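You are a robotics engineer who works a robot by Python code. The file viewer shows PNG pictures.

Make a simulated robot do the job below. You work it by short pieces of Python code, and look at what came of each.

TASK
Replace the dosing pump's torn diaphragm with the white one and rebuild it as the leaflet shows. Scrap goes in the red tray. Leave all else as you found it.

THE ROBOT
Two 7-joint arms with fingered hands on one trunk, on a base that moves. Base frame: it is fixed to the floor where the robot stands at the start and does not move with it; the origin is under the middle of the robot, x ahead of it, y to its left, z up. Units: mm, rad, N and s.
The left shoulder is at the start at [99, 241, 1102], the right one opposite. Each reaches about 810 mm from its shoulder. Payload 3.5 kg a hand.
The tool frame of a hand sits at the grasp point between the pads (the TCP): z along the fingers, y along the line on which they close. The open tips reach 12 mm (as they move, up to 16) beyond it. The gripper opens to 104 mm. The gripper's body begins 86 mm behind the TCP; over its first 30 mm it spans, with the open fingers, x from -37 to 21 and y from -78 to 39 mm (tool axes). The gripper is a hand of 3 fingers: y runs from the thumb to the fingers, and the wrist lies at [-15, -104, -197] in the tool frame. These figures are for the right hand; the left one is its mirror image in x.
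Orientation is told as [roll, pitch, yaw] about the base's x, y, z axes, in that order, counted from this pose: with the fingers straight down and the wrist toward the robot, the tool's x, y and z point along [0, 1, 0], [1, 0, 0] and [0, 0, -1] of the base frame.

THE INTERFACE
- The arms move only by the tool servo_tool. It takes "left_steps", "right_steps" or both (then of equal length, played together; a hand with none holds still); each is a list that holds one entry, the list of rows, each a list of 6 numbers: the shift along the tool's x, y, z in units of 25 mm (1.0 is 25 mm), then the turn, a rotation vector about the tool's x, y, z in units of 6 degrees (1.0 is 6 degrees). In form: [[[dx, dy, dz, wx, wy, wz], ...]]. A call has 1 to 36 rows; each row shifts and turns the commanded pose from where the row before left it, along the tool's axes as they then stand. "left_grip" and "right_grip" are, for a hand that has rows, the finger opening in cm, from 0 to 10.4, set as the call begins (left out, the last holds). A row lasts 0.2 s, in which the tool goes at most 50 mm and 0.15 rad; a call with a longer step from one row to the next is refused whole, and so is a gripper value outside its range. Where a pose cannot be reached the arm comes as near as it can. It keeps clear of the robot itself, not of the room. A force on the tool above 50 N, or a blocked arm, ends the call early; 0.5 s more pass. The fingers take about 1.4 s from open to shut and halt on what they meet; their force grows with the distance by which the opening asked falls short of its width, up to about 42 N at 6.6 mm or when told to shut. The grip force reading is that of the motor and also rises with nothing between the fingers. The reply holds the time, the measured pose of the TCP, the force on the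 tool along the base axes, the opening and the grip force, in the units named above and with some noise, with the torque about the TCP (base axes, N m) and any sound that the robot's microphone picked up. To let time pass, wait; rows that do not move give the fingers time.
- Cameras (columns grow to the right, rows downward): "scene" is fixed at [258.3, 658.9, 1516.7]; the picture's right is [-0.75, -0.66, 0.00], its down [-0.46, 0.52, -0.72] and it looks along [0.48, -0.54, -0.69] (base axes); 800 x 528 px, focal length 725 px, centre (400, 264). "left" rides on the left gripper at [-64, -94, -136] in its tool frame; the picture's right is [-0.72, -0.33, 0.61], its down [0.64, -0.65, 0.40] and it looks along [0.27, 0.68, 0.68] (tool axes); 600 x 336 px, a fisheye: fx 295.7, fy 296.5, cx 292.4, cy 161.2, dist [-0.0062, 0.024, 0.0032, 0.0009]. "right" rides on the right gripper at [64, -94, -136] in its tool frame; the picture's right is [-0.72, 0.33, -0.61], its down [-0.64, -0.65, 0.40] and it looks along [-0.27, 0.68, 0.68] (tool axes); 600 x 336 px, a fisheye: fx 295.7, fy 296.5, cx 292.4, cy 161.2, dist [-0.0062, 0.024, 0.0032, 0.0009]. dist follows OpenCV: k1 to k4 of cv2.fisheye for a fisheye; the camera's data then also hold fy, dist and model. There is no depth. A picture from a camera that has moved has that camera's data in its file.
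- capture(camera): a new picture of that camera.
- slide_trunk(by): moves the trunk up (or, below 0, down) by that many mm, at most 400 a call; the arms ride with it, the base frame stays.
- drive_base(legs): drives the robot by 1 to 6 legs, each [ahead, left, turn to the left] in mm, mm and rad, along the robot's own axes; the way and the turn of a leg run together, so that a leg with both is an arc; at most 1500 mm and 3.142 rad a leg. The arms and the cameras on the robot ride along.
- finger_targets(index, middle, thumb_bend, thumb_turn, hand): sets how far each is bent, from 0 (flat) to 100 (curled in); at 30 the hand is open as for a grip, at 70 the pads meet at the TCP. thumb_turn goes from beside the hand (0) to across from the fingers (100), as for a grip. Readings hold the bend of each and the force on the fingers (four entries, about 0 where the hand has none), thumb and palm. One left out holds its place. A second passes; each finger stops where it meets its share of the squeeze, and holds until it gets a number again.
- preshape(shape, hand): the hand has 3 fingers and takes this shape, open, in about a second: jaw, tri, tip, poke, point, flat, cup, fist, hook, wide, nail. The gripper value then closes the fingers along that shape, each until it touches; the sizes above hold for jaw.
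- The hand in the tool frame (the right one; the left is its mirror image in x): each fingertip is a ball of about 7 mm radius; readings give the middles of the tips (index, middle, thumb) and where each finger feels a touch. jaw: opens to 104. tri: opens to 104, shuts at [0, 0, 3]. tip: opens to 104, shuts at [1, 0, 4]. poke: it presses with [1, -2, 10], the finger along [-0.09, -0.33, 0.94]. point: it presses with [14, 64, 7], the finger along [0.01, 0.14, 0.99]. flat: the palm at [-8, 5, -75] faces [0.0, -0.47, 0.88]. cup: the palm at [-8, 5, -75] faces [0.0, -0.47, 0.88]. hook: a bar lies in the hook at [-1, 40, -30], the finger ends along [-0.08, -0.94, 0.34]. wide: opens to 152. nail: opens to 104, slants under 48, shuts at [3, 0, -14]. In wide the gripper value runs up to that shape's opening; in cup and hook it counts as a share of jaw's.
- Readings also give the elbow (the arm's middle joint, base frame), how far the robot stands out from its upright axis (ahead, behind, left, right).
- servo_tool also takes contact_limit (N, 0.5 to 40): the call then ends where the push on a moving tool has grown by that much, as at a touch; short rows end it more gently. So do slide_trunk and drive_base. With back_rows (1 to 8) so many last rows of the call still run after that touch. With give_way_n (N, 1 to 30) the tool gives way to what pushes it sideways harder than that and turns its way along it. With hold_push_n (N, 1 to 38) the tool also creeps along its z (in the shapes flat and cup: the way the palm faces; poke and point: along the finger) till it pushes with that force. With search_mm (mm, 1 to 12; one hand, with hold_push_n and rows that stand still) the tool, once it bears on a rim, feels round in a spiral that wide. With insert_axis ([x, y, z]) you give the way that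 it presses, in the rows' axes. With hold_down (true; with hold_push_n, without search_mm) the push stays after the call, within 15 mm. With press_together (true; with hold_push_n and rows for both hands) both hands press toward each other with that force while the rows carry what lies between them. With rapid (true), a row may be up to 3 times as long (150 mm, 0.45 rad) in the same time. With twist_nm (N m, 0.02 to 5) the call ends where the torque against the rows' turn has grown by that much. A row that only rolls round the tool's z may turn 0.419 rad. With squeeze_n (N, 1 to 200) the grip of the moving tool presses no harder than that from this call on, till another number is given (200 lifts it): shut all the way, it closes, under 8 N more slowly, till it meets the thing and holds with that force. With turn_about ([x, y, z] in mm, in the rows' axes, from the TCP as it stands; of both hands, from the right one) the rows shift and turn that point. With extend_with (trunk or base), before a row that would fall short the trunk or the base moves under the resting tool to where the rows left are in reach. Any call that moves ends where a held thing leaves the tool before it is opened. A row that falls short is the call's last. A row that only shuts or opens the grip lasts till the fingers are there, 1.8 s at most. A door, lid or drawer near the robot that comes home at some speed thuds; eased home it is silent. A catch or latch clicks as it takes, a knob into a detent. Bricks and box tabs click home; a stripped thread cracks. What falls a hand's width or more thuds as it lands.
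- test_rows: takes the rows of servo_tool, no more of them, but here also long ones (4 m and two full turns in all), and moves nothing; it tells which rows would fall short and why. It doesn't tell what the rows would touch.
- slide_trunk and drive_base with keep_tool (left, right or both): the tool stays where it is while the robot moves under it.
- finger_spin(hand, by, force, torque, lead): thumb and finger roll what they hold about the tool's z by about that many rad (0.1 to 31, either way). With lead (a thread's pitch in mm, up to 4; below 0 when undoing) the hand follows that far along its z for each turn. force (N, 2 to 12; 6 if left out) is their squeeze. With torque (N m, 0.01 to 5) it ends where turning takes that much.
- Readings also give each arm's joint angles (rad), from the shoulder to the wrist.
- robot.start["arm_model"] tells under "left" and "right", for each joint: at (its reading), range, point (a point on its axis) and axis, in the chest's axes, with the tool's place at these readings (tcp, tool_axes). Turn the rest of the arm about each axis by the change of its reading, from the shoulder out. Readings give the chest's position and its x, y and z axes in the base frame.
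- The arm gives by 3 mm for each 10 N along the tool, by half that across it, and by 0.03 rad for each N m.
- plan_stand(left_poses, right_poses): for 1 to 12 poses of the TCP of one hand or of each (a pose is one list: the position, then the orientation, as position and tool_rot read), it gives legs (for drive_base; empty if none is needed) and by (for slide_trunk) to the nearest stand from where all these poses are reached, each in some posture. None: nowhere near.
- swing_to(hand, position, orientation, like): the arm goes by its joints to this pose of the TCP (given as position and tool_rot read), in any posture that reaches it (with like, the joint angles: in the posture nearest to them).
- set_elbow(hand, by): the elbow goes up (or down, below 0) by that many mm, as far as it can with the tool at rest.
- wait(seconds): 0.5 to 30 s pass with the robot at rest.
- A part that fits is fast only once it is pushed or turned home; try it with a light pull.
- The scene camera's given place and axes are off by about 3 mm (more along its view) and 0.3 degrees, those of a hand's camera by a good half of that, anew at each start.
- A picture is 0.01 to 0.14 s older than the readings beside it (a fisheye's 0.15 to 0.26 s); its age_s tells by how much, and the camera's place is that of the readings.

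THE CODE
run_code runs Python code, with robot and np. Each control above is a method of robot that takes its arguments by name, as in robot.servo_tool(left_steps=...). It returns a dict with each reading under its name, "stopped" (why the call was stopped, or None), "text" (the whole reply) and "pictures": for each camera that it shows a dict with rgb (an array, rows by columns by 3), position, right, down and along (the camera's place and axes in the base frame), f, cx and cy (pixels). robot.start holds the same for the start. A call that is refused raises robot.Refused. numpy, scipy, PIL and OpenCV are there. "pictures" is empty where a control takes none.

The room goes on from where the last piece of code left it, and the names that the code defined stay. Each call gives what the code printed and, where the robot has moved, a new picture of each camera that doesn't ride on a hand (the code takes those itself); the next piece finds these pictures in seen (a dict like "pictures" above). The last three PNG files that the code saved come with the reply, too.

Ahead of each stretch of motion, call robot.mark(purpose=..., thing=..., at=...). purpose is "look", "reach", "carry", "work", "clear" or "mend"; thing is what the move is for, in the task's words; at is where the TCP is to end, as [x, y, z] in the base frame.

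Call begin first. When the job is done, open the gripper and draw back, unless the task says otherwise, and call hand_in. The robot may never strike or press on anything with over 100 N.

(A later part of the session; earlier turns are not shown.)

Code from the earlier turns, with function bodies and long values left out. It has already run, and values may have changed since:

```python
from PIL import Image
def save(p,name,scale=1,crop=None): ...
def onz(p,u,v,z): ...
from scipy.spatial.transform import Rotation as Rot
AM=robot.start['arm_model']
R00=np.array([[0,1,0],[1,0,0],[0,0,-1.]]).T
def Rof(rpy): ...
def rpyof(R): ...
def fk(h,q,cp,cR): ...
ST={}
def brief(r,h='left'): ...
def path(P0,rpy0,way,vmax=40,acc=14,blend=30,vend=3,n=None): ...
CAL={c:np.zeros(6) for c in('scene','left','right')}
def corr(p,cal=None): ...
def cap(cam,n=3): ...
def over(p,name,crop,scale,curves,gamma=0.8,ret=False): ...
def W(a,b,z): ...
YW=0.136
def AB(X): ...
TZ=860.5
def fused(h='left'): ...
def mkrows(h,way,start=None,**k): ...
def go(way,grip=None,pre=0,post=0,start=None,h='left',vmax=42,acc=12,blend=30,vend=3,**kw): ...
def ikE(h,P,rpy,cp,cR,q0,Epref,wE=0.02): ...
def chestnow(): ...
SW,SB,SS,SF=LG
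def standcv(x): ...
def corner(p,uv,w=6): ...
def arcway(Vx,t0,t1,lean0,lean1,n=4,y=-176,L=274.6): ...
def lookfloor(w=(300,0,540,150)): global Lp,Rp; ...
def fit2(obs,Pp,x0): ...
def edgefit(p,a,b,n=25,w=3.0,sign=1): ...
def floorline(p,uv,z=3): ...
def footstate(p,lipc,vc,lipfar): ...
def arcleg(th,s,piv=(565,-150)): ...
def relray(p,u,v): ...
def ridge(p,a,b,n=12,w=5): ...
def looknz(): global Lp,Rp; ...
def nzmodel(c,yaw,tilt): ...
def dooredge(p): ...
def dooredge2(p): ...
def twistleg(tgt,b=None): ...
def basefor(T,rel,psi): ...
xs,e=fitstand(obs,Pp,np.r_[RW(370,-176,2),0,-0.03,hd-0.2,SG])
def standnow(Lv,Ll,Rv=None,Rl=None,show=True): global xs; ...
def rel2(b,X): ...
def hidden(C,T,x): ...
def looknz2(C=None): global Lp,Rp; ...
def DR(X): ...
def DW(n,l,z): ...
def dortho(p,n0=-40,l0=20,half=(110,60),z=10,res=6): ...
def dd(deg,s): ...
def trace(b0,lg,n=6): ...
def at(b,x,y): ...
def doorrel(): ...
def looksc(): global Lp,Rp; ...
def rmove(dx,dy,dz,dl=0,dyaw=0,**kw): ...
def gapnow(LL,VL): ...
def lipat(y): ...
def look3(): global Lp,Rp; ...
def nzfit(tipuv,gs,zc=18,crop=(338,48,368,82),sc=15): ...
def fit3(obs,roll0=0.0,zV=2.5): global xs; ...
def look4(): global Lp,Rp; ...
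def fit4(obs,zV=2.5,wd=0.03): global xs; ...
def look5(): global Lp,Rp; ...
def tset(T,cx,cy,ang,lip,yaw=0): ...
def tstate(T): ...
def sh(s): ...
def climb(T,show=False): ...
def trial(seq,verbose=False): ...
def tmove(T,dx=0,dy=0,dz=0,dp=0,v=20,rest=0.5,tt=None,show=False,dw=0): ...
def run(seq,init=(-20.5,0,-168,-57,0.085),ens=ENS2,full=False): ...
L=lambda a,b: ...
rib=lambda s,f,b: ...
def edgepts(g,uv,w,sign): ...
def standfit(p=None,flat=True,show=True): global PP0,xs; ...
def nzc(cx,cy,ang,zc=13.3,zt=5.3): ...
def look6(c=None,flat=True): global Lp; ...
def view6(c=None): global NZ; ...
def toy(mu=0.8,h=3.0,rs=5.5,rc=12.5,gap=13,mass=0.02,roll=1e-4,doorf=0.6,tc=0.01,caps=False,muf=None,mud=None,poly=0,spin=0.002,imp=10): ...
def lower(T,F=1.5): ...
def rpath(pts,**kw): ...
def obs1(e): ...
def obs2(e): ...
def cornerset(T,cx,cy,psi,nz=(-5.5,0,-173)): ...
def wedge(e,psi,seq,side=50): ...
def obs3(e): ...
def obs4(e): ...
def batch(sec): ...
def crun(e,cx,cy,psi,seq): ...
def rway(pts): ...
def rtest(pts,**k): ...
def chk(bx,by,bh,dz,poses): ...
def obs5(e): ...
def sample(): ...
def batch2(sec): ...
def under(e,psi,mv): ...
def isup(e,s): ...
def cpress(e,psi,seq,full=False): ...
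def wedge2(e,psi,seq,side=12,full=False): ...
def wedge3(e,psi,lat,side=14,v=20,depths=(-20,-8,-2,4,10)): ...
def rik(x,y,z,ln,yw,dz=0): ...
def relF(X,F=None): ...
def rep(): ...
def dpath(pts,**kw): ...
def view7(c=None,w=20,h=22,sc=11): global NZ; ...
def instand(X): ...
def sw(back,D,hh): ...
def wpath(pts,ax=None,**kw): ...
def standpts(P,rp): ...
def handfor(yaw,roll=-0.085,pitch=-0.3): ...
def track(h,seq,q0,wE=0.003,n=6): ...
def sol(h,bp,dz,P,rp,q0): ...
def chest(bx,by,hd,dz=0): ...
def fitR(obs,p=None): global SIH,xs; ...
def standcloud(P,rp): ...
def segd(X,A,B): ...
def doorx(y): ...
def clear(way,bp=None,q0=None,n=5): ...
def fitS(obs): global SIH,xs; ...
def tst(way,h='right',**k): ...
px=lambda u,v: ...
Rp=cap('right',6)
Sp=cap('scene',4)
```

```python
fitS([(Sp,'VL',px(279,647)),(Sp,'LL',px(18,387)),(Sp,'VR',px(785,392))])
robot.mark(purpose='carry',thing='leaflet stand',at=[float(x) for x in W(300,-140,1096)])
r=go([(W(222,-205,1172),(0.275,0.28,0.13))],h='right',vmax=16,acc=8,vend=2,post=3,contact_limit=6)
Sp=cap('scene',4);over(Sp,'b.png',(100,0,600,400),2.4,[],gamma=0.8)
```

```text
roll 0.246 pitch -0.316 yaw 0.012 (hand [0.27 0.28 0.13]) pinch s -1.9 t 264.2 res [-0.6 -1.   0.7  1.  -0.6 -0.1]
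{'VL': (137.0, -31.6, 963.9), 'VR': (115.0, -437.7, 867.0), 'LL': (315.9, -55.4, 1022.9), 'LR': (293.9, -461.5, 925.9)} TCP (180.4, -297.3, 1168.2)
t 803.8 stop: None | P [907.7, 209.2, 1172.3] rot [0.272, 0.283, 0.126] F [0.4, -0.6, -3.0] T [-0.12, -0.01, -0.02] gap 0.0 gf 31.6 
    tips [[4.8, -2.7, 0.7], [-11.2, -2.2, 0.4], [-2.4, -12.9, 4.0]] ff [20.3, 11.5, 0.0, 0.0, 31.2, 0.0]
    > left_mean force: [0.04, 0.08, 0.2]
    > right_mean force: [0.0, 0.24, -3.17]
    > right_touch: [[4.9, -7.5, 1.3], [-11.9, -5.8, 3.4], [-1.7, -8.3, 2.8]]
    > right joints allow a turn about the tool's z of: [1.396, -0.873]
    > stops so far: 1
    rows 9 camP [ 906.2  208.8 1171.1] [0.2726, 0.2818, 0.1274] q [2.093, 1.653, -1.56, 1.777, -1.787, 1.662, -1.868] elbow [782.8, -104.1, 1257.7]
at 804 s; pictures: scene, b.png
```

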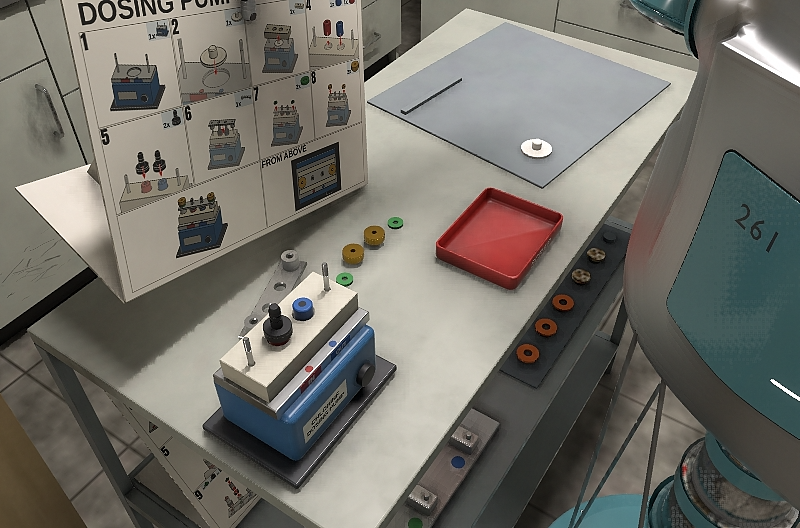

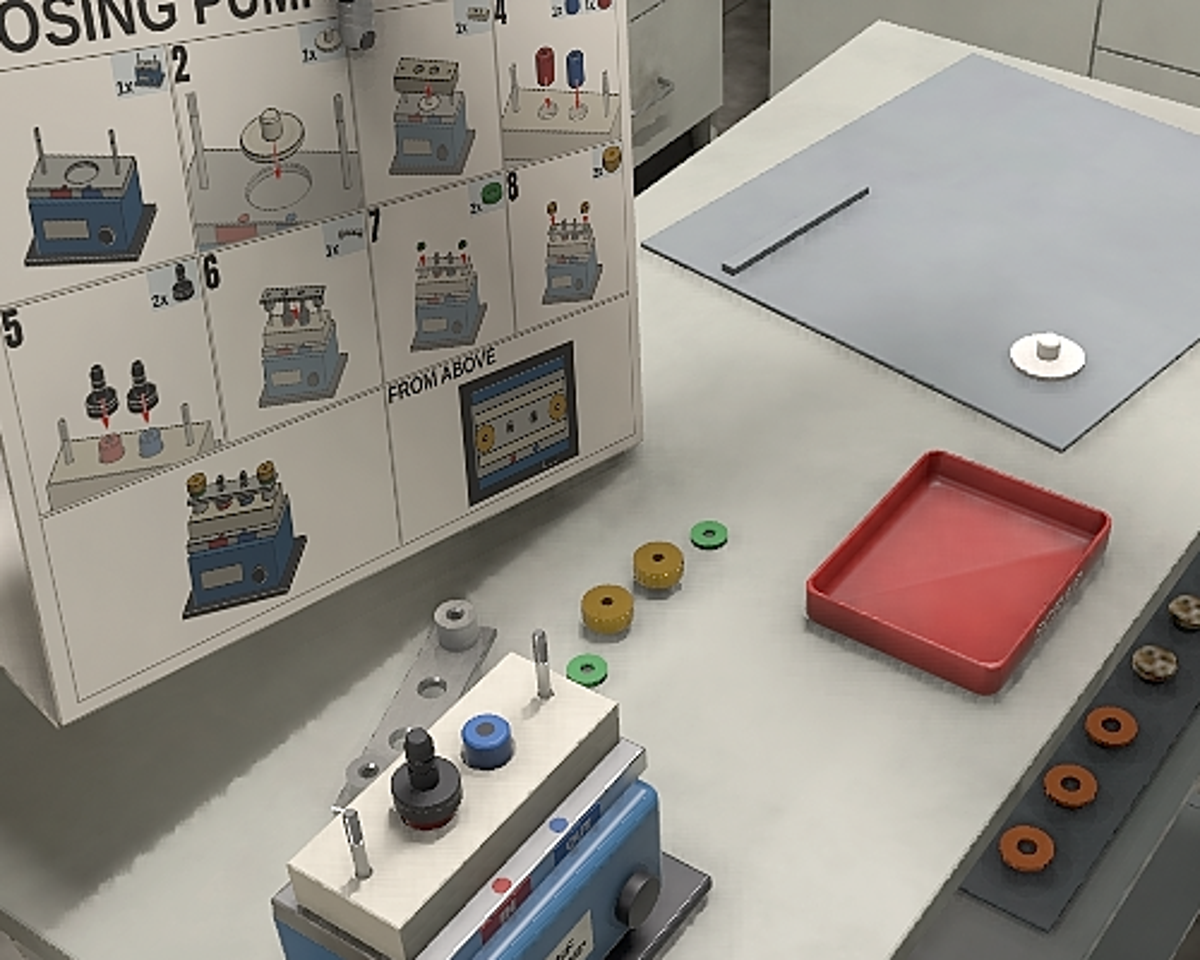

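```python
r=go([(W(232,-172,1172),(0.14,0.28,0.11)),(W(238,-140,1150),(0.0,0.28,0.11))],h='right',vmax=10,acc=3,blend=15,vend=2,post=3,contact_limit=5)
Sp=cap('scene',4);over(Sp,'b.png',(0,0,500,400),2.4,[],gamma=0.8)
```

```text
t 807.8 stop: None | P [912.3, 277.4, 1151.1] rot [0.007, 0.275, 0.112] F [0.5, 0.1, -3.5] T [-0.02, 0.0, -0.03] gap 0.0 gf 31.6 
    tips [[4.8, -2.7, 0.7], [-10.4, -0.8, 0.9], [-2.4, -12.9, 4.0]] ff [20.7, 10.7, 0.0, 0.0, 31.0, 0.0]
    > left_mean force: [0.3, 0.04, 0.17]
    > right_mean force: [-0.13, 0.28, -2.76]
    > right_touch: [[4.7, -7.1, 0.7], [-12.4, -5.4, 4.0], [-1.4, -8.7, 3.7]]
    > right joints allow a turn about the tool's z of: [1.222, -0.873]
    > stops so far: 1
    rows 12 camP [ 911.3  277.5 1149.2] [0.0068, 0.2769, 0.1096] q [1.984, 1.306, -1.613, 1.506, -1.864, 1.731, -1.904] elbow [799.0, -4.4, 1290.7]
at 808 s; pictures: scene, b.png
```

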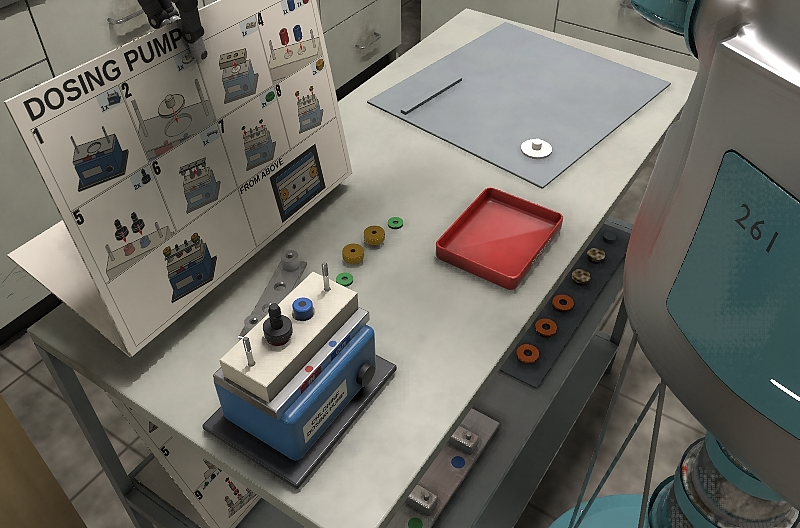

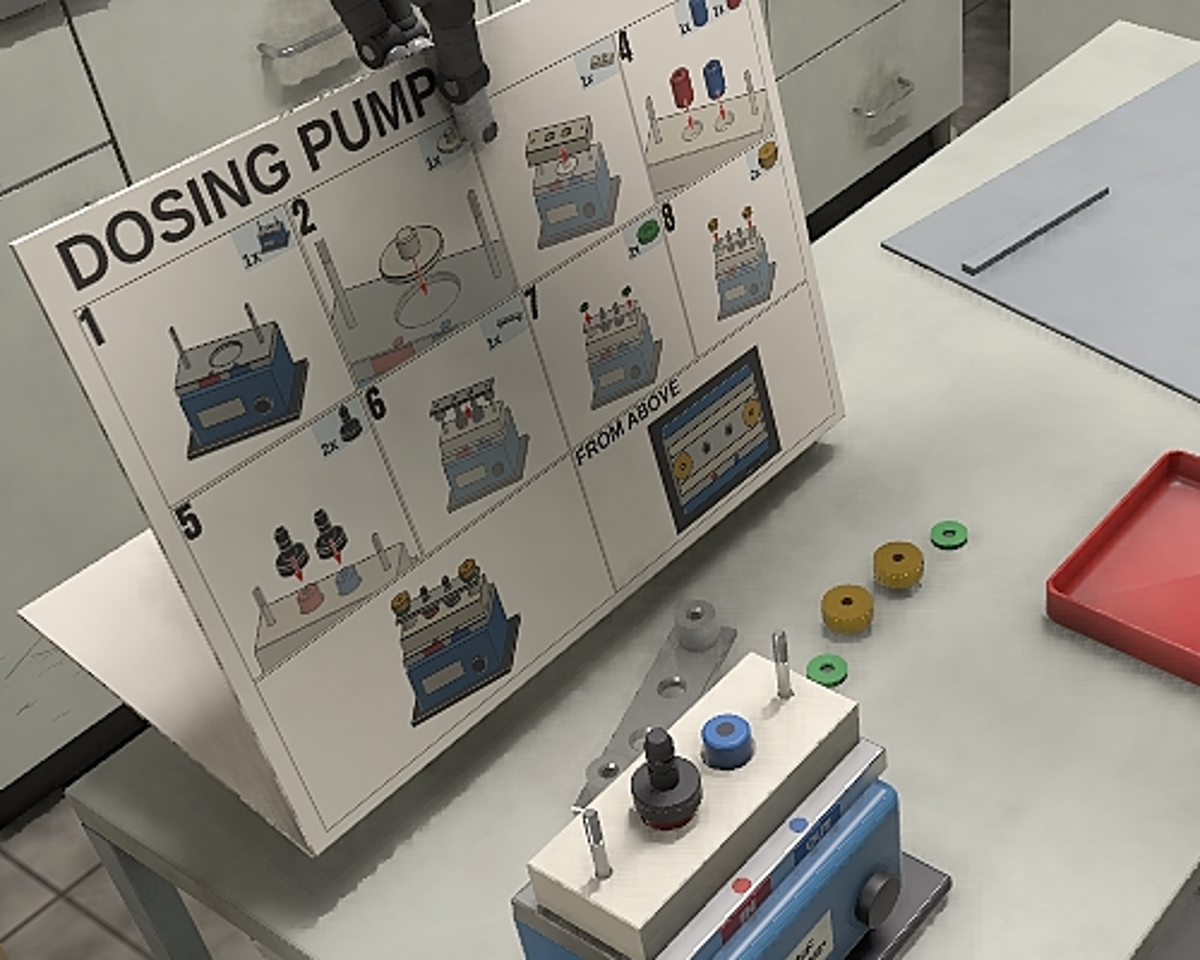

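```python
px=lambda u,v:(u/2.4-0.3,v/2.4-0.3)
fitS([(Sp,'VL',px(316,857)),(Sp,'LL',px(18,612)),(Sp,'VR',px(846,415)),(Sp,'TL',px(11,244))])
print('bar corners',[AB(onz(corr(Sp),*px(u,v),864)) for u,v in [(737,629),(683,610)]],'table corner',AB(onz(corr(Sp),*px(65,793),TZ)))
```

```text
roll 0.040 pitch -0.327 yaw 0.148 (hand [0.01 0.28 0.11]) pinch s -1.1 t 265.1 res [-0.5 -0.7  0.8  0.6 -0.7  0.2 -0.2 -0. ]
{'VL': (176.4, 76.8, 897.4), 'VR': (183.5, -340.9, 881.7), 'LL': (356.2, 77.6, 958.3), 'LR': (363.3, -340.1, 942.6)} TCP (236.9, -139.8, 1150.1)
bar corners [(133.0, -171.2, 864.0), (167.7, -167.0, 864.0)] table corner (344.7, 102.9, 860.5)
at 808 s; pictures: none, as the robot has not moved
```

```python
r=go([(W(232,-141,1124),(-0.01,0.28,0.12)),(W(254,-141,1118),(-0.01,0.34,0.125)),(W(274,-141,1110.5),(-0.01,0.39,0.13)),(W(294,-141,1102),(-0.005,0.45,0.135)),(W(311,-141,1093.5),(0,0.5,0.14))],h='right',vmax=7,acc=2.5,blend=6,vend=1.5,post=3,contact_limit=6)
Sp=cap('scene',4);over(Sp,'b.png',(0,0,500,400),2.4,[],gamma=0.8)
```

```text
t 813.3 stop: None | P [986.0, 287.4, 1094.9] rot [-0.007, 0.498, 0.139] F [-0.1, 0.7, -1.0] T [-0.07, 0.08, -0.05] gap 0.0 gf 32.7 
    tips [[4.8, -2.7, 0.7], [-10.4, -0.8, 0.9], [-2.4, -12.9, 4.0]] ff [22.2, 9.5, 0.1, 0.1, 31.4, 0.0]
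    > left_mean force: [-0.09, 0.17, 0.15]
    > right_mean force: [0.38, 0.51, -0.54]
    > right_touch: [[5.7, -6.6, 1.3], [-10.8, -5.4, 1.5], [-1.6, -8.8, 4.3]]
    > right joints allow a turn about the tool's z of: [0.349, -0.524]
    > stops so far: 1
    rows 19 camP [ 985.2  285.7 1093.5] [-0.0046, 0.4977, 0.1384] q [1.836, 1.028, -1.651, 0.681, -1.67, 1.578, -2.424] elbow [789.3, 78.9, 1288.2]
at 813 s; pictures: scene, b.png
```

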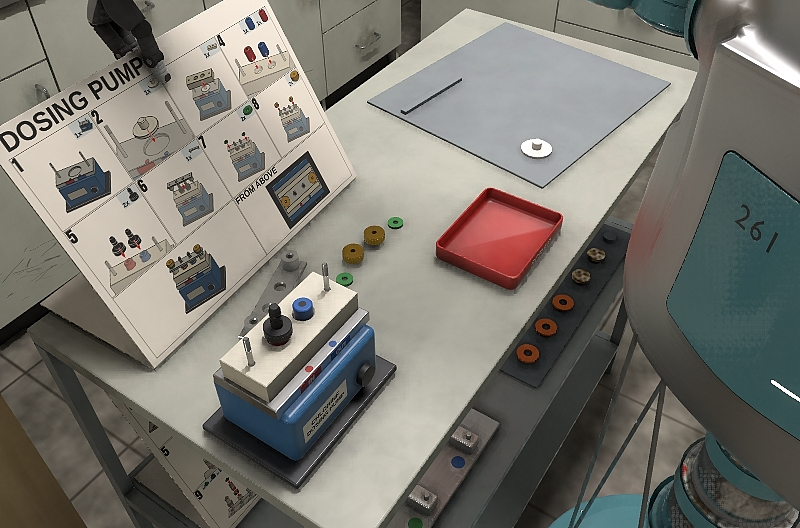

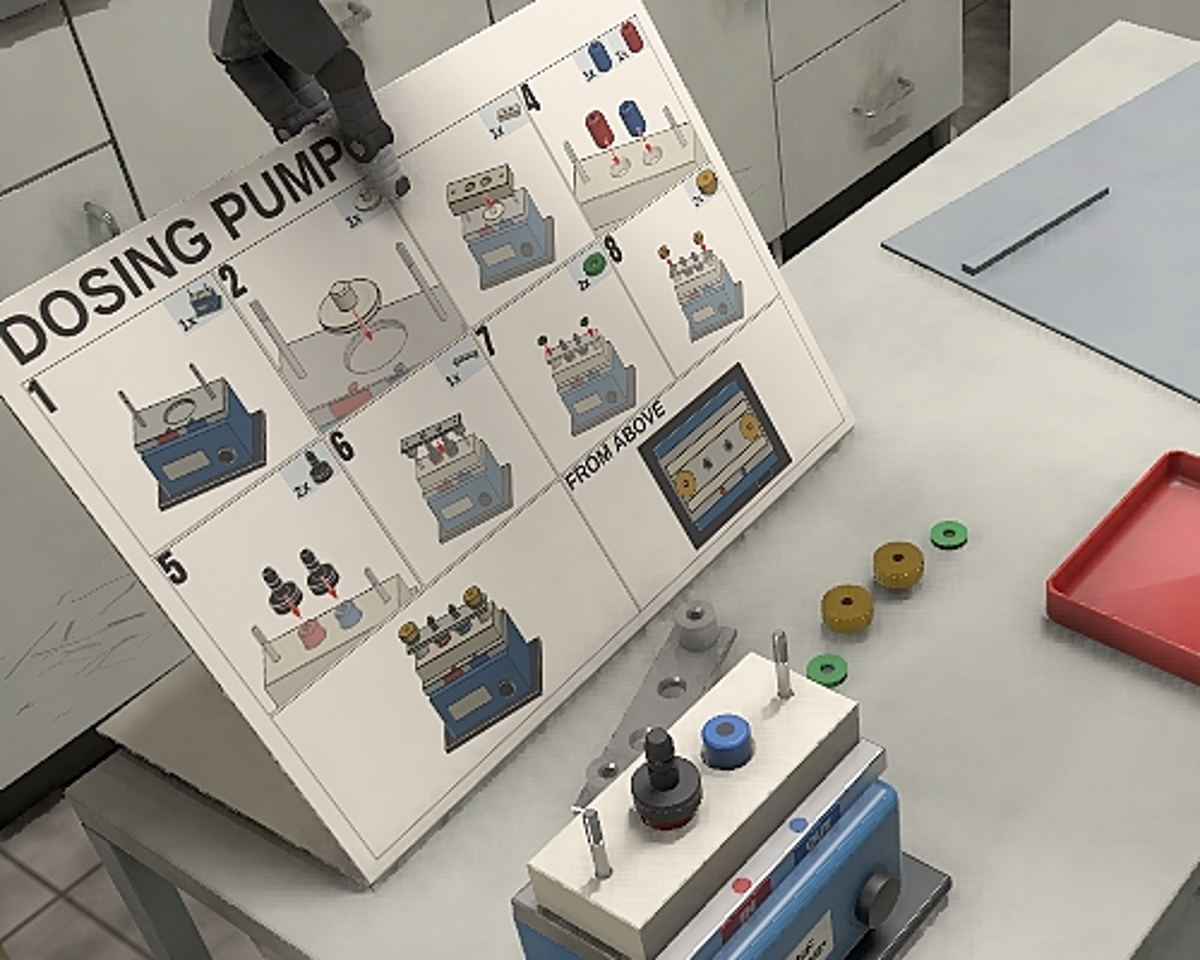

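```python
import inspect
S=cap('scene');Rp=cap('right');save(S,'s.png',1.6);
im=Image.fromarray((255*(Rp['rgb']/255.)**0.7).astype(np.uint8)).resize((1200,672),Image.LANCZOS);im.save('r.png')
```

```text
at 813 s; pictures: s.png, r.png
```

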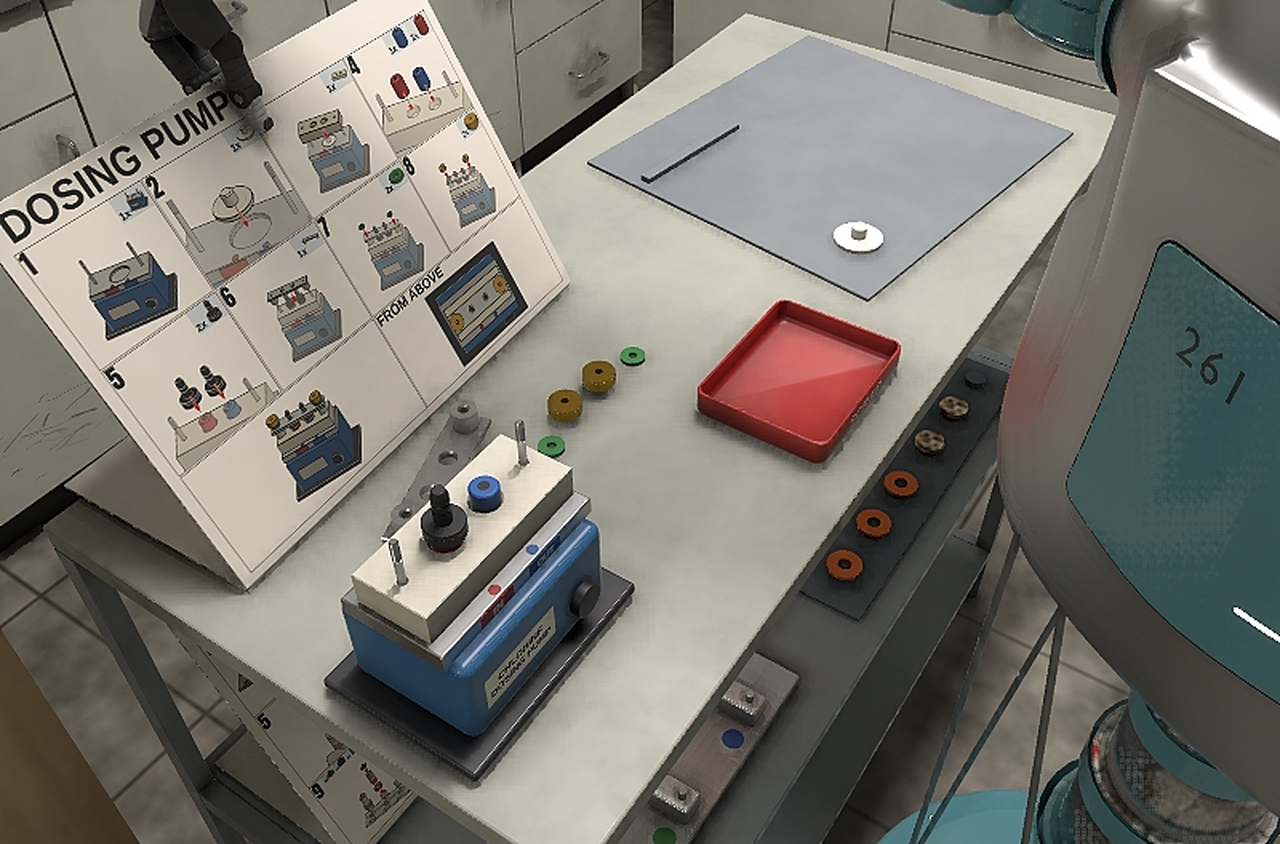

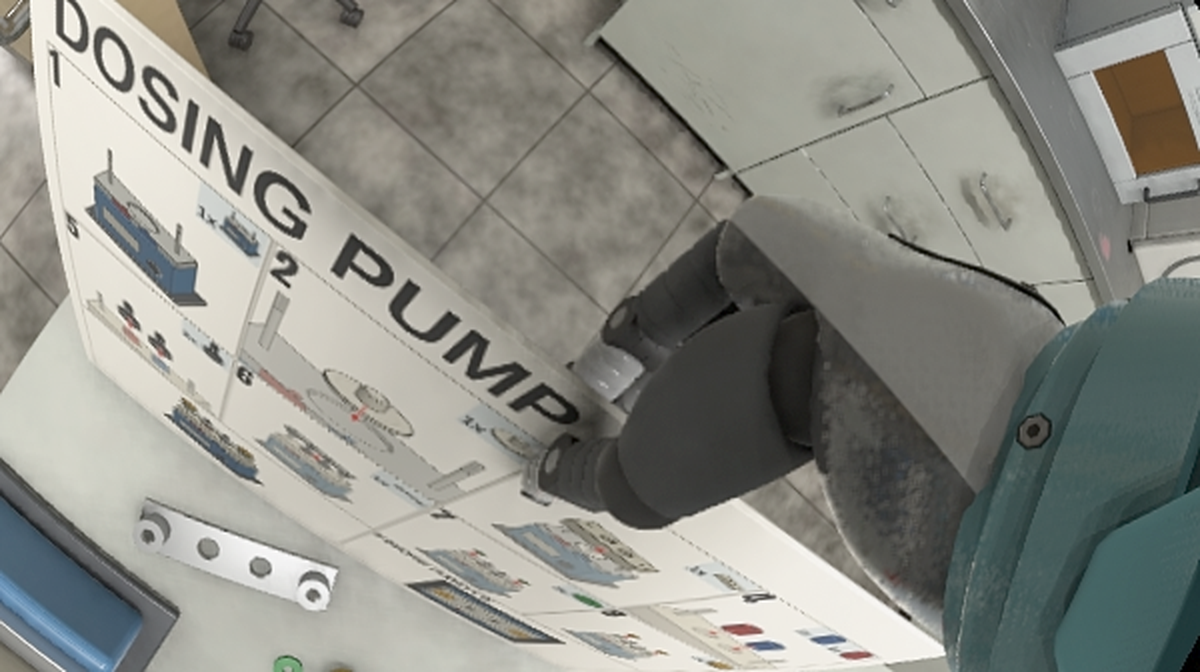

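```python
print(np.round(AM['right']['range'],2).tolist())
Pr,rr=fused('right');print(Pr,rr,AB(Pr));zt=Rof(rr)[:,2]
def RP(yaw,pitch=0,roll=0): return rpyof(Rot.from_euler('z',yaw).as_matrix()@Rot.from_euler('y',pitch).as_matrix()@Rot.from_euler('x',roll).as_matrix()@R00)
q0=ST['right_joint angles'];cp,cR=chestnow();print(cp)
for a,b,z,yw,pt in [(270,-440,1000,1.4,-0.3),(270,-440,950,1.4,-0.5),(270,-310,875,1.4,-0.6),(270,-310,875,1.57,-0.8),(230,-310,875,1.8,-0.8),(210,-310,875,2.0,-0.9),(270,-310,875,1.57,-0.3)]:
    q=np.array(q0)
    for wE in (0.002,0.0005): q,err,mg,E=ikE('right',W(a,b,z),RP(YW+yw,pt),cp,cR,q,fk('right',q,cp,cR)[2][3],wE)
    print((a,b,z,yw,pt),'err',round(err,1),q.round(2),mg.min().round(2),AB(E))
tst([(Pr-zt*75,rr),(W(330,-400,1165),RP(YW+0.7,0.2)),(W(270,-450,1010),RP(YW+1.4,-0.3))])
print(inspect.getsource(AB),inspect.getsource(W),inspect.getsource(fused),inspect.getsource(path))
print(CAL)
```

```text
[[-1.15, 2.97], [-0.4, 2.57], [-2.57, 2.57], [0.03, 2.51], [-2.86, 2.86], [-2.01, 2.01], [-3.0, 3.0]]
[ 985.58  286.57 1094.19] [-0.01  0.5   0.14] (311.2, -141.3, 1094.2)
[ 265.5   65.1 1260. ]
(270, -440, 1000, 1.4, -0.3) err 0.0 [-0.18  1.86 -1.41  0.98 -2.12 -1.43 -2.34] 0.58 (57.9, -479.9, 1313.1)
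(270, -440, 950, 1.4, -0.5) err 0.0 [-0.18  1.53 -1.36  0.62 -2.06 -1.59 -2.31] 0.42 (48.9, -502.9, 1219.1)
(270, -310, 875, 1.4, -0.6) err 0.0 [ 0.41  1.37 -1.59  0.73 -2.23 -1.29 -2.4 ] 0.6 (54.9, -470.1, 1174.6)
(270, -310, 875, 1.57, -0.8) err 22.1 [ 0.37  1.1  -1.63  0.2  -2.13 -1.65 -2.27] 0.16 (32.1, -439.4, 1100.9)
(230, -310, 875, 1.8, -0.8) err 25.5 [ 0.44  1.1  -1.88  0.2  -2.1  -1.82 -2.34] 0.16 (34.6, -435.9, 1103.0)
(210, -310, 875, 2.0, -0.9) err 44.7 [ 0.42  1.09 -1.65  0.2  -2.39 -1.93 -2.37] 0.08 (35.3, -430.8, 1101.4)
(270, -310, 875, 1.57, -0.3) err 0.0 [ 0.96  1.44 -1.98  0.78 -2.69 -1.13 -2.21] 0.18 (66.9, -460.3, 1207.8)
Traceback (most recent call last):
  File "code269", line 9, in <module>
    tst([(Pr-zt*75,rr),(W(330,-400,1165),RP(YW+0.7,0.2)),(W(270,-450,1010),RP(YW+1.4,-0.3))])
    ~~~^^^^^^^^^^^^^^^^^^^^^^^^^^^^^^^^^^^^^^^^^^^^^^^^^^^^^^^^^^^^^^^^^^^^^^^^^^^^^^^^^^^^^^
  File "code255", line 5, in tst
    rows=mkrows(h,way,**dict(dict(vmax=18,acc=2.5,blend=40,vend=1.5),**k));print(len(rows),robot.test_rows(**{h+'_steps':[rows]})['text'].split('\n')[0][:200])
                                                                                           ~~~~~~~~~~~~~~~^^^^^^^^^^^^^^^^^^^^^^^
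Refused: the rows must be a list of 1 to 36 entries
at 813 s; pictures: none, as the robot has not moved
```

```python
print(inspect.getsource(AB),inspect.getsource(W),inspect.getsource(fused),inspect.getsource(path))
print(CAL, xs, SS,SF,SW)
way=[(Pr-zt*80,rr),(W(335,-420,1175),RP(YW+0.7,0.15)),(W(270,-460,1010),RP(YW+1.4,-0.3))]
tst(way,vmax=32,acc=8,vend=3)
pp=path(Pr,rr,way,vmax=32,acc=8,vend=3,blend=40)
print(type(pp),len(pp),pp[0])
```

```text
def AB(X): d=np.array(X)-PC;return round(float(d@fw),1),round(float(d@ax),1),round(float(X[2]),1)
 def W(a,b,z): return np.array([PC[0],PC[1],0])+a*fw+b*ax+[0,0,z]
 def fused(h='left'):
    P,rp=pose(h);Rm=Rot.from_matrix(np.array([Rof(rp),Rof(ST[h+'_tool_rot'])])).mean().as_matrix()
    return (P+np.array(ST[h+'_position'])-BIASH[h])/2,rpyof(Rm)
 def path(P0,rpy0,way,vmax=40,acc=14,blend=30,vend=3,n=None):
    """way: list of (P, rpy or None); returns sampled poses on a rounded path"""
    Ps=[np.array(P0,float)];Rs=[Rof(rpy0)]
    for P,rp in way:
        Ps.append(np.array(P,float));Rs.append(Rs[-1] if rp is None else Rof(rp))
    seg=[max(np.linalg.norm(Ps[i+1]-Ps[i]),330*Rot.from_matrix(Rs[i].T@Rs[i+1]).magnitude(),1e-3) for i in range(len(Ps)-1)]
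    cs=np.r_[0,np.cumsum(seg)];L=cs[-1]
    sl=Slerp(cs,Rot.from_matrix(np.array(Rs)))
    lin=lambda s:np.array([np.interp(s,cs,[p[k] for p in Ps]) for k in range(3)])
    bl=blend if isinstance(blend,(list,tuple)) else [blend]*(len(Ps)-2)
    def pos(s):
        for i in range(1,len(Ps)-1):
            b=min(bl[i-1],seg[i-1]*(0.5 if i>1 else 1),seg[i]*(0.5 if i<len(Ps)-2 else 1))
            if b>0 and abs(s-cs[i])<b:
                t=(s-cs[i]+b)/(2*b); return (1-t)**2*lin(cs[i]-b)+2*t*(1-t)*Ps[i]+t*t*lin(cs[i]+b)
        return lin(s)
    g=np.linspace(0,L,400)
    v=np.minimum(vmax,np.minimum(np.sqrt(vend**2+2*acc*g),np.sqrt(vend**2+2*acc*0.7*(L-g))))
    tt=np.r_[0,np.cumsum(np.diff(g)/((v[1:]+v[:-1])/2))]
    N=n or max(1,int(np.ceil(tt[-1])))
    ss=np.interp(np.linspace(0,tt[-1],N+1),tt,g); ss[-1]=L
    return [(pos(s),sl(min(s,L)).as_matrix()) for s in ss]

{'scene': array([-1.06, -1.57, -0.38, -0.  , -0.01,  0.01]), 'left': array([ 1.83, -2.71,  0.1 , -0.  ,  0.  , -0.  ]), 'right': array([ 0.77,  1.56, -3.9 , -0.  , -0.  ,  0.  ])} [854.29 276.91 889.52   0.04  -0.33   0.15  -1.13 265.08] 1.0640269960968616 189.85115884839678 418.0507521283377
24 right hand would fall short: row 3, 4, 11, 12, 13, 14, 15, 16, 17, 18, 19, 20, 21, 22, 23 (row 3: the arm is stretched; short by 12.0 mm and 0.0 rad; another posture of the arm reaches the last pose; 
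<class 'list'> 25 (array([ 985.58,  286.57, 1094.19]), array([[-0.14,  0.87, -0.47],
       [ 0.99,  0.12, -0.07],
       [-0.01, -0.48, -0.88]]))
at 813 s; pictures: scene
```

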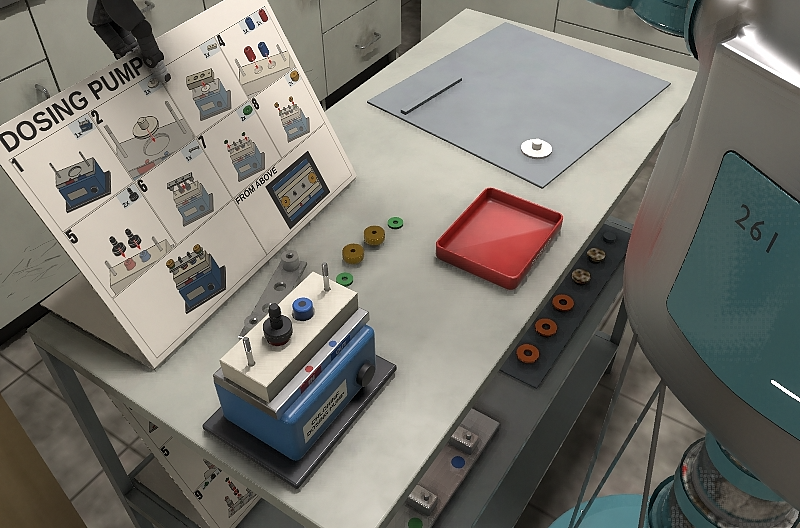

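```python
def tt(way,h='right',**k):
    rows=mkrows(h,way,start=(Pr,rr),**dict(dict(vmax=32,acc=8,blend=40,vend=3),**k));t=robot.test_rows(**{h+'_steps':[rows]})['text'];print(len(rows),t.split('\n')[0][:700]);return rows
tt([(Pr-zt*35+[0,0,8],RP(0.14,0.36)),(W(315,-160,1170),RP(YW+0.05,0.1))])
tt([(Pr-zt*35+[0,0,8],RP(0.14,0.36)),(W(315,-160,1170),RP(YW+0.05,0.1)),(W(310,-420,1170),RP(YW+0.4,-0.1))])
tt([(Pr-zt*35+[0,0,8],RP(0.14,0.36)),(W(315,-160,1170),RP(YW+0.05,0.1)),(W(310,-420,1170),RP(YW+0.4,-0.1)),(W(270,-470,1010),RP(YW+1.3,-0.3))])
```

```text
9 every row is in reach
17 every row is in reach
26 right hand would fall short: row 15, 16, 17, 18, 19, 20, 21, 22, 23, 24, 25 (row 15: joint 7 at its end (1 is at the shoulder); short by 9.0 mm and 0.052 rad; another posture of the arm reaches the last pose; with extend_with the robot looks for a place from which the rows are in reach)
at 813 s; pictures: scene
```

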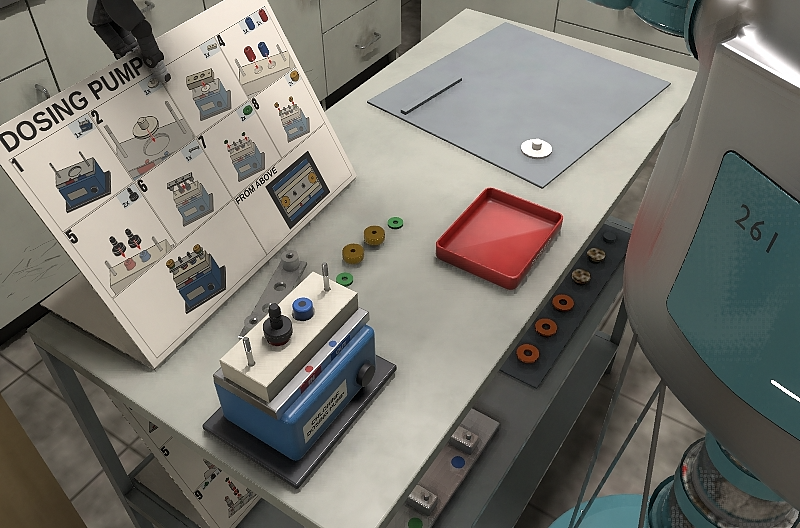

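```python
way=[(Pr-zt*35+[0,0,8],RP(0.14,0.36)),(W(315,-160,1175),RP(YW+0.05,0.1)),(W(300,-460,1175),RP(YW+0.3,-0.15))]
rows=tt(way)
robot.mark(purpose='clear',thing='leaflet stand',at=W(300,-460,1175).tolist())
r=brief(robot.servo_tool(right_steps=[[[0]*6]*3],right_grip=5.0),'right')
print(fused('right'))
Rp=cap('right');save(Rp,'r.png',1.6)
```

```text
18 every row is in reach
t 815.3 stop: None | P [986.1, 287.4, 1094.9] rot [-0.003, 0.494, 0.141] F [0.2, -0.3, 0.1] T [0.04, 0.03, -0.02] gap 48.4 gf 0.0 
    tips [[5.9, 32.1, 3.4], [-10.3, 31.3, 4.3], [-1.6, -33.1, 2.3]] ff [0.0, 0.1, 0.0, 0.0, 0.0, 0.0]
    > left_mean force: [-0.15, -0.1, -0.03]
    > right_mean force: [0.24, 0.0, -0.43]
    > right joints allow a turn about the tool's z of: [0.349, -0.524]
    > stops so far: 1
(array([ 985.75,  287.  , 1094.75]), array([-0.  ,  0.49,  0.14]))
at 815 s; pictures: scene, r.png
```

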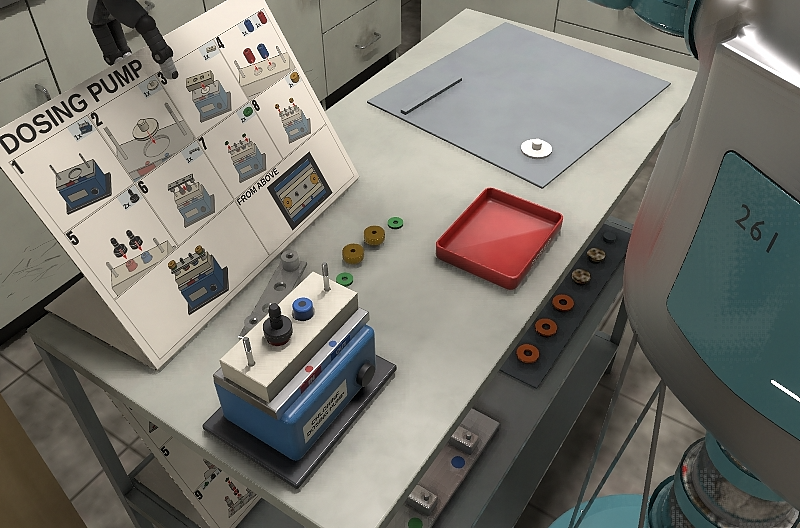

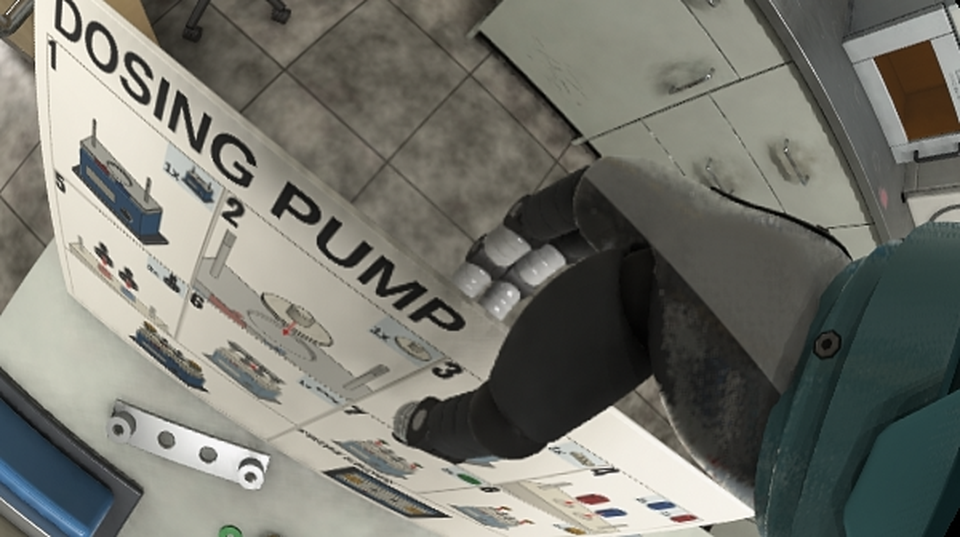

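```python
Pr,rr=fused('right')
r=go(way,h='right',start=(Pr,rr),vmax=32,acc=8,blend=40,vend=3)
q0=np.array(ST['right_joint angles']);cp,cR=chestnow()
def swingpath(h,q0,q1,n=12):
    cp,cR=chestnow()
    for s in np.linspace(0,1,n):
        p,R,pts=fk(h,q0+(q1-q0)*s,cp,cR);print(round(s,2),'tcp',AB(p),'cam',AB(p+R@[64 if h=='right' else -64,-94,-136]),'wrist',AB(pts[5]),'elbow',AB(pts[3]))
def iks(h,P,rp,q):
    cp,cR=chestnow();q=np.array(q,float)
    for wE in (0.002,0.0005): q,err,mg,E=ikE(h,P,rp,cp,cR,q,fk(h,q,cp,cR)[2][3],wE)
    print('err',round(err,1),q.round(2),'margin',mg.min().round(2),'elbow',AB(E));return q
q1=iks('right',W(270,-470,1010),RP(YW+1.35,-0.3),[-0.18,1.86,-1.41,0.98,-2.12,-1.43,-2.34])
swingpath('right',q0,q1)
```

```text
t 819.4 stop: None | P [1018.7, -31.1, 1174.6] rot [0.002, -0.145, 0.445] F [-0.5, 0.3, 1.3] T [0.01, -0.02, 0.03] gap 48.4 gf 0.0 
    tips [[5.9, 32.1, 3.4], [-10.3, 31.3, 4.3], [-0.3, -33.5, 2.9]] ff [0.1, 0.0, 0.0, 0.1, 0.1, 0.1]
    > right joints allow a turn about the tool's z of: [1.396, 0.0]
    > stops so far: 1
    rows 18 camP [1020.7  -29.4 1173. ] [0.0017, -0.1449, 0.4454] q [2.224, 2.138, -1.388, 1.669, -1.984, 1.461, -3.011] elbow [707.5, -205.6, 1187.8]
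err 0.0 [-0.09  1.84 -1.57  0.92 -2.08 -1.48 -2.31] margin 0.52 elbow (53.4, -489.9, 1311.2)
0.0 tcp (298.9, -459.5, 1175.5) cam (172.4, -431.9, 1296.6) wrist (177.7, -513.2, 1355.8) elbow (-33.7, -589.4, 1189.0)
0.09 tcp (341.0, -456.8, 1170.4) cam (204.1, -420.8, 1277.1) wrist (200.5, -500.0, 1339.1) elbow (-32.8, -595.4, 1217.6)
0.18 tcp (377.7, -454.5, 1162.5) cam (230.7, -414.3, 1253.2) wrist (220.3, -491.1, 1317.3) elbow (-29.0, -595.6, 1245.1)
0.27 tcp (407.4, -451.7, 1152.1) cam (251.2, -412.8, 1226.2) wrist (236.6, -487.6, 1292.0) elbow (-22.6, -590.7, 1270.1)
0.36 tcp (428.8, -447.8, 1138.8) cam (264.6, -416.7, 1197.8) wrist (248.9, -490.0, 1265.0) elbow (-14.2, -581.5, 1291.4)
0.45 tcp (440.6, -442.8, 1122.5) cam (270.5, -425.9, 1169.6) wrist (257.4, -498.4, 1238.2) elbow (-4.2, -569.1, 1308.2)
0.55 tcp (441.3, -437.5, 1102.7) cam (268.8, -440.7, 1143.3) wrist (262.0, -512.3, 1213.7) elbow (6.7, -554.6, 1320.1)
0.64 tcp (430.1, -433.5, 1080.0) cam (259.8, -460.9, 1120.9) wrist (263.4, -531.1, 1193.0) elbow (17.9, -539.3, 1326.8)
0.73 tcp (406.4, -433.1, 1055.9) cam (244.4, -486.3, 1104.5) wrist (262.1, -553.5, 1177.4) elbow (28.6, -524.2, 1328.7)
0.82 tcp (370.5, -438.3, 1033.3) cam (224.3, -516.2, 1096.3) wrist (258.9, -578.0, 1167.8) elbow (38.4, -510.4, 1326.1)
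0.91 tcp (324.1, -450.6, 1016.4) cam (201.6, -549.1, 1098.4) wrist (254.7, -603.2, 1164.6) elbow (46.7, -498.8, 1320.0)
1.0 tcp (270.0, -470.0, 1010.0) cam (179.1, -582.8, 1112.1) wrist (250.1, -627.6, 1167.6) elbow (53.4, -489.9, 1311.2)
at 819 s; pictures: scene
```

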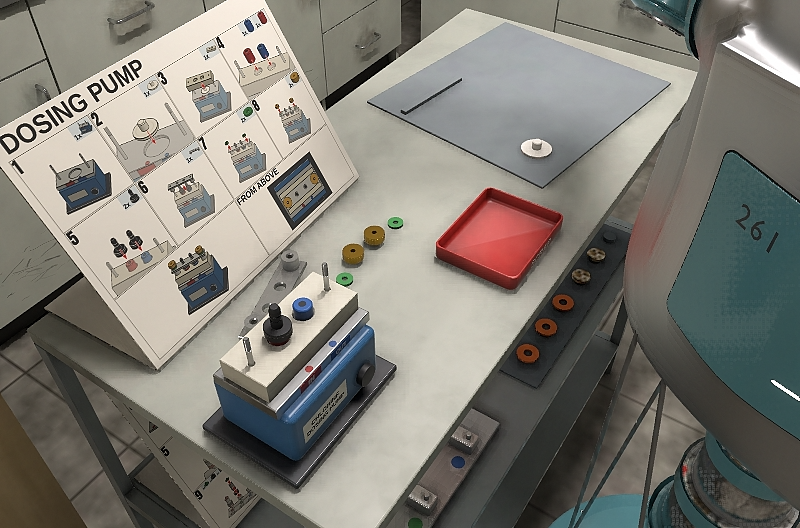

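```python
robot.mark(purpose='mend',thing='fallen nozzle',at=W(270,-470,1010).tolist())
r=brief(robot.swing_to(hand='right',position=W(270,-470,1010).tolist(),orientation=RP(YW+1.35,-0.3).tolist(),like=q1.tolist()),'right');print(r['right_joint angles'],r['right_elbow'])
Rp=cap('right');Image.fromarray((255*(Rp['rgb']/255.)**0.7).astype(np.uint8)).resize((1500,840),Image.LANCZOS).save('r.png')
```

```text
t 824.1 stop: None | P [991.3, -42.1, 1010.1] rot [0.001, -0.302, 1.496] F [-1.0, 0.0, 0.2] T [0.04, 0.0, -0.02] gap 48.4 gf 0.0 
    tips [[5.9, 32.1, 3.4], [-10.3, 31.3, 4.3], [-0.3, -33.5, 2.9]] ff [0.1, 0.0, 0.0, 0.0, 0.0, 0.0]
    > stops so far: 1
[-0.031, 1.855, -1.597, 0.944, -2.108, -1.471, -2.311] [782.3, -97.3, 1312.5]
at 824 s; pictures: scene, r.png
```

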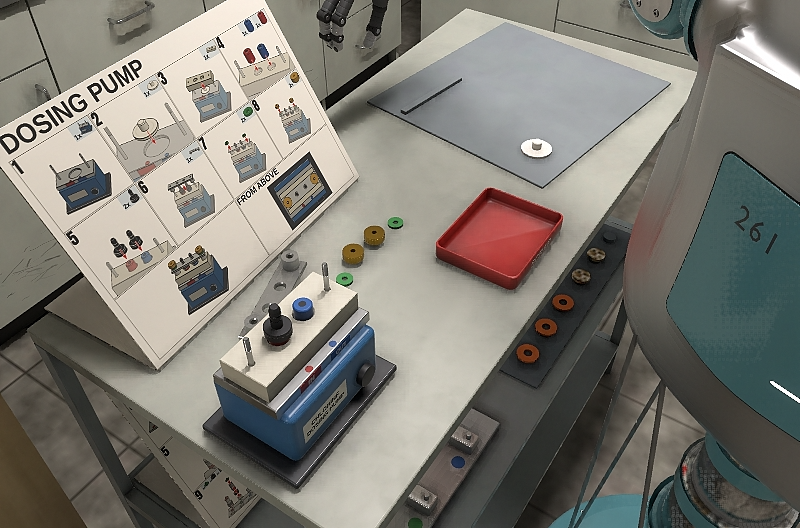

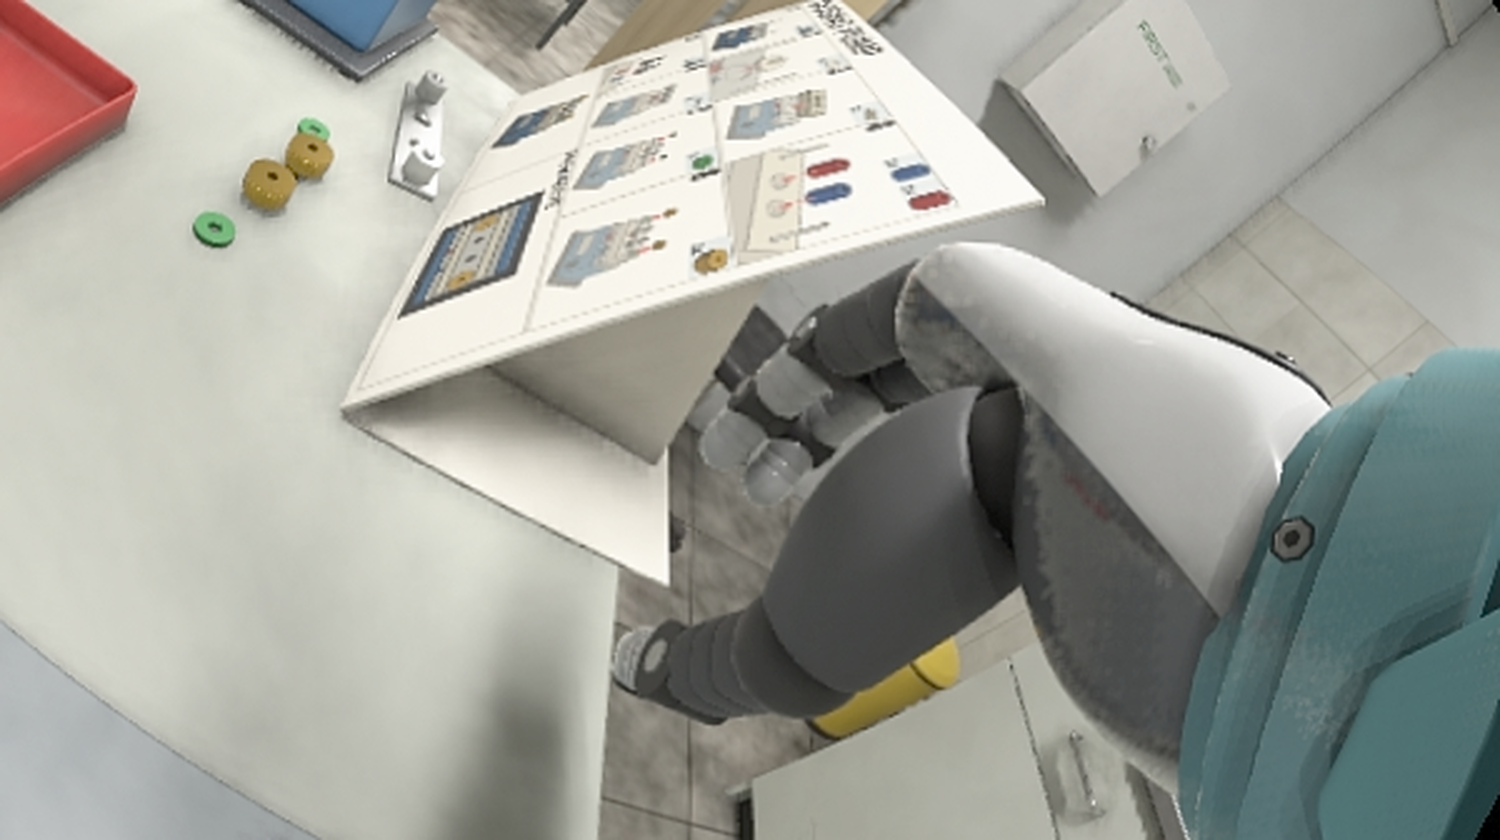

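```python
Rp=cap('right',6)
over(Rp,'r.png',(125,110,290,245),7,[],gamma=0.6)
q=corr(Rp)
for n,uv in dict(VR=(343/2.5,410/2.5),LR=(669/2.5,585/2.5),ribfoot=(657/2.5,464/2.5),ribhid=(490/2.5,367/2.5),obj=(677/2.5,535/2.5)).items(): print(n,AB(onz(q,uv[0]-.3,uv[1]-.3,TZ+2)),onz(q,*uv,10))
print(AB(q['position']))
```

```text
VR (186.3, -354.7, 862.5) [807.43 842.33  10.  ]
LR (375.3, -349.0, 862.5) [1626.56  986.14   10.  ]
ribfoot (362.5, -264.5, 862.5) [1518.06 1345.71   10.  ]
ribhid (244.8, -271.3, 862.5) [1009.51 1241.93   10.  ]
obj (379.8, -311.1, 862.5) [1622.41 1154.04   10.  ]
(178.6, -587.0, 1113.4)
at 824 s; pictures: r.png
```

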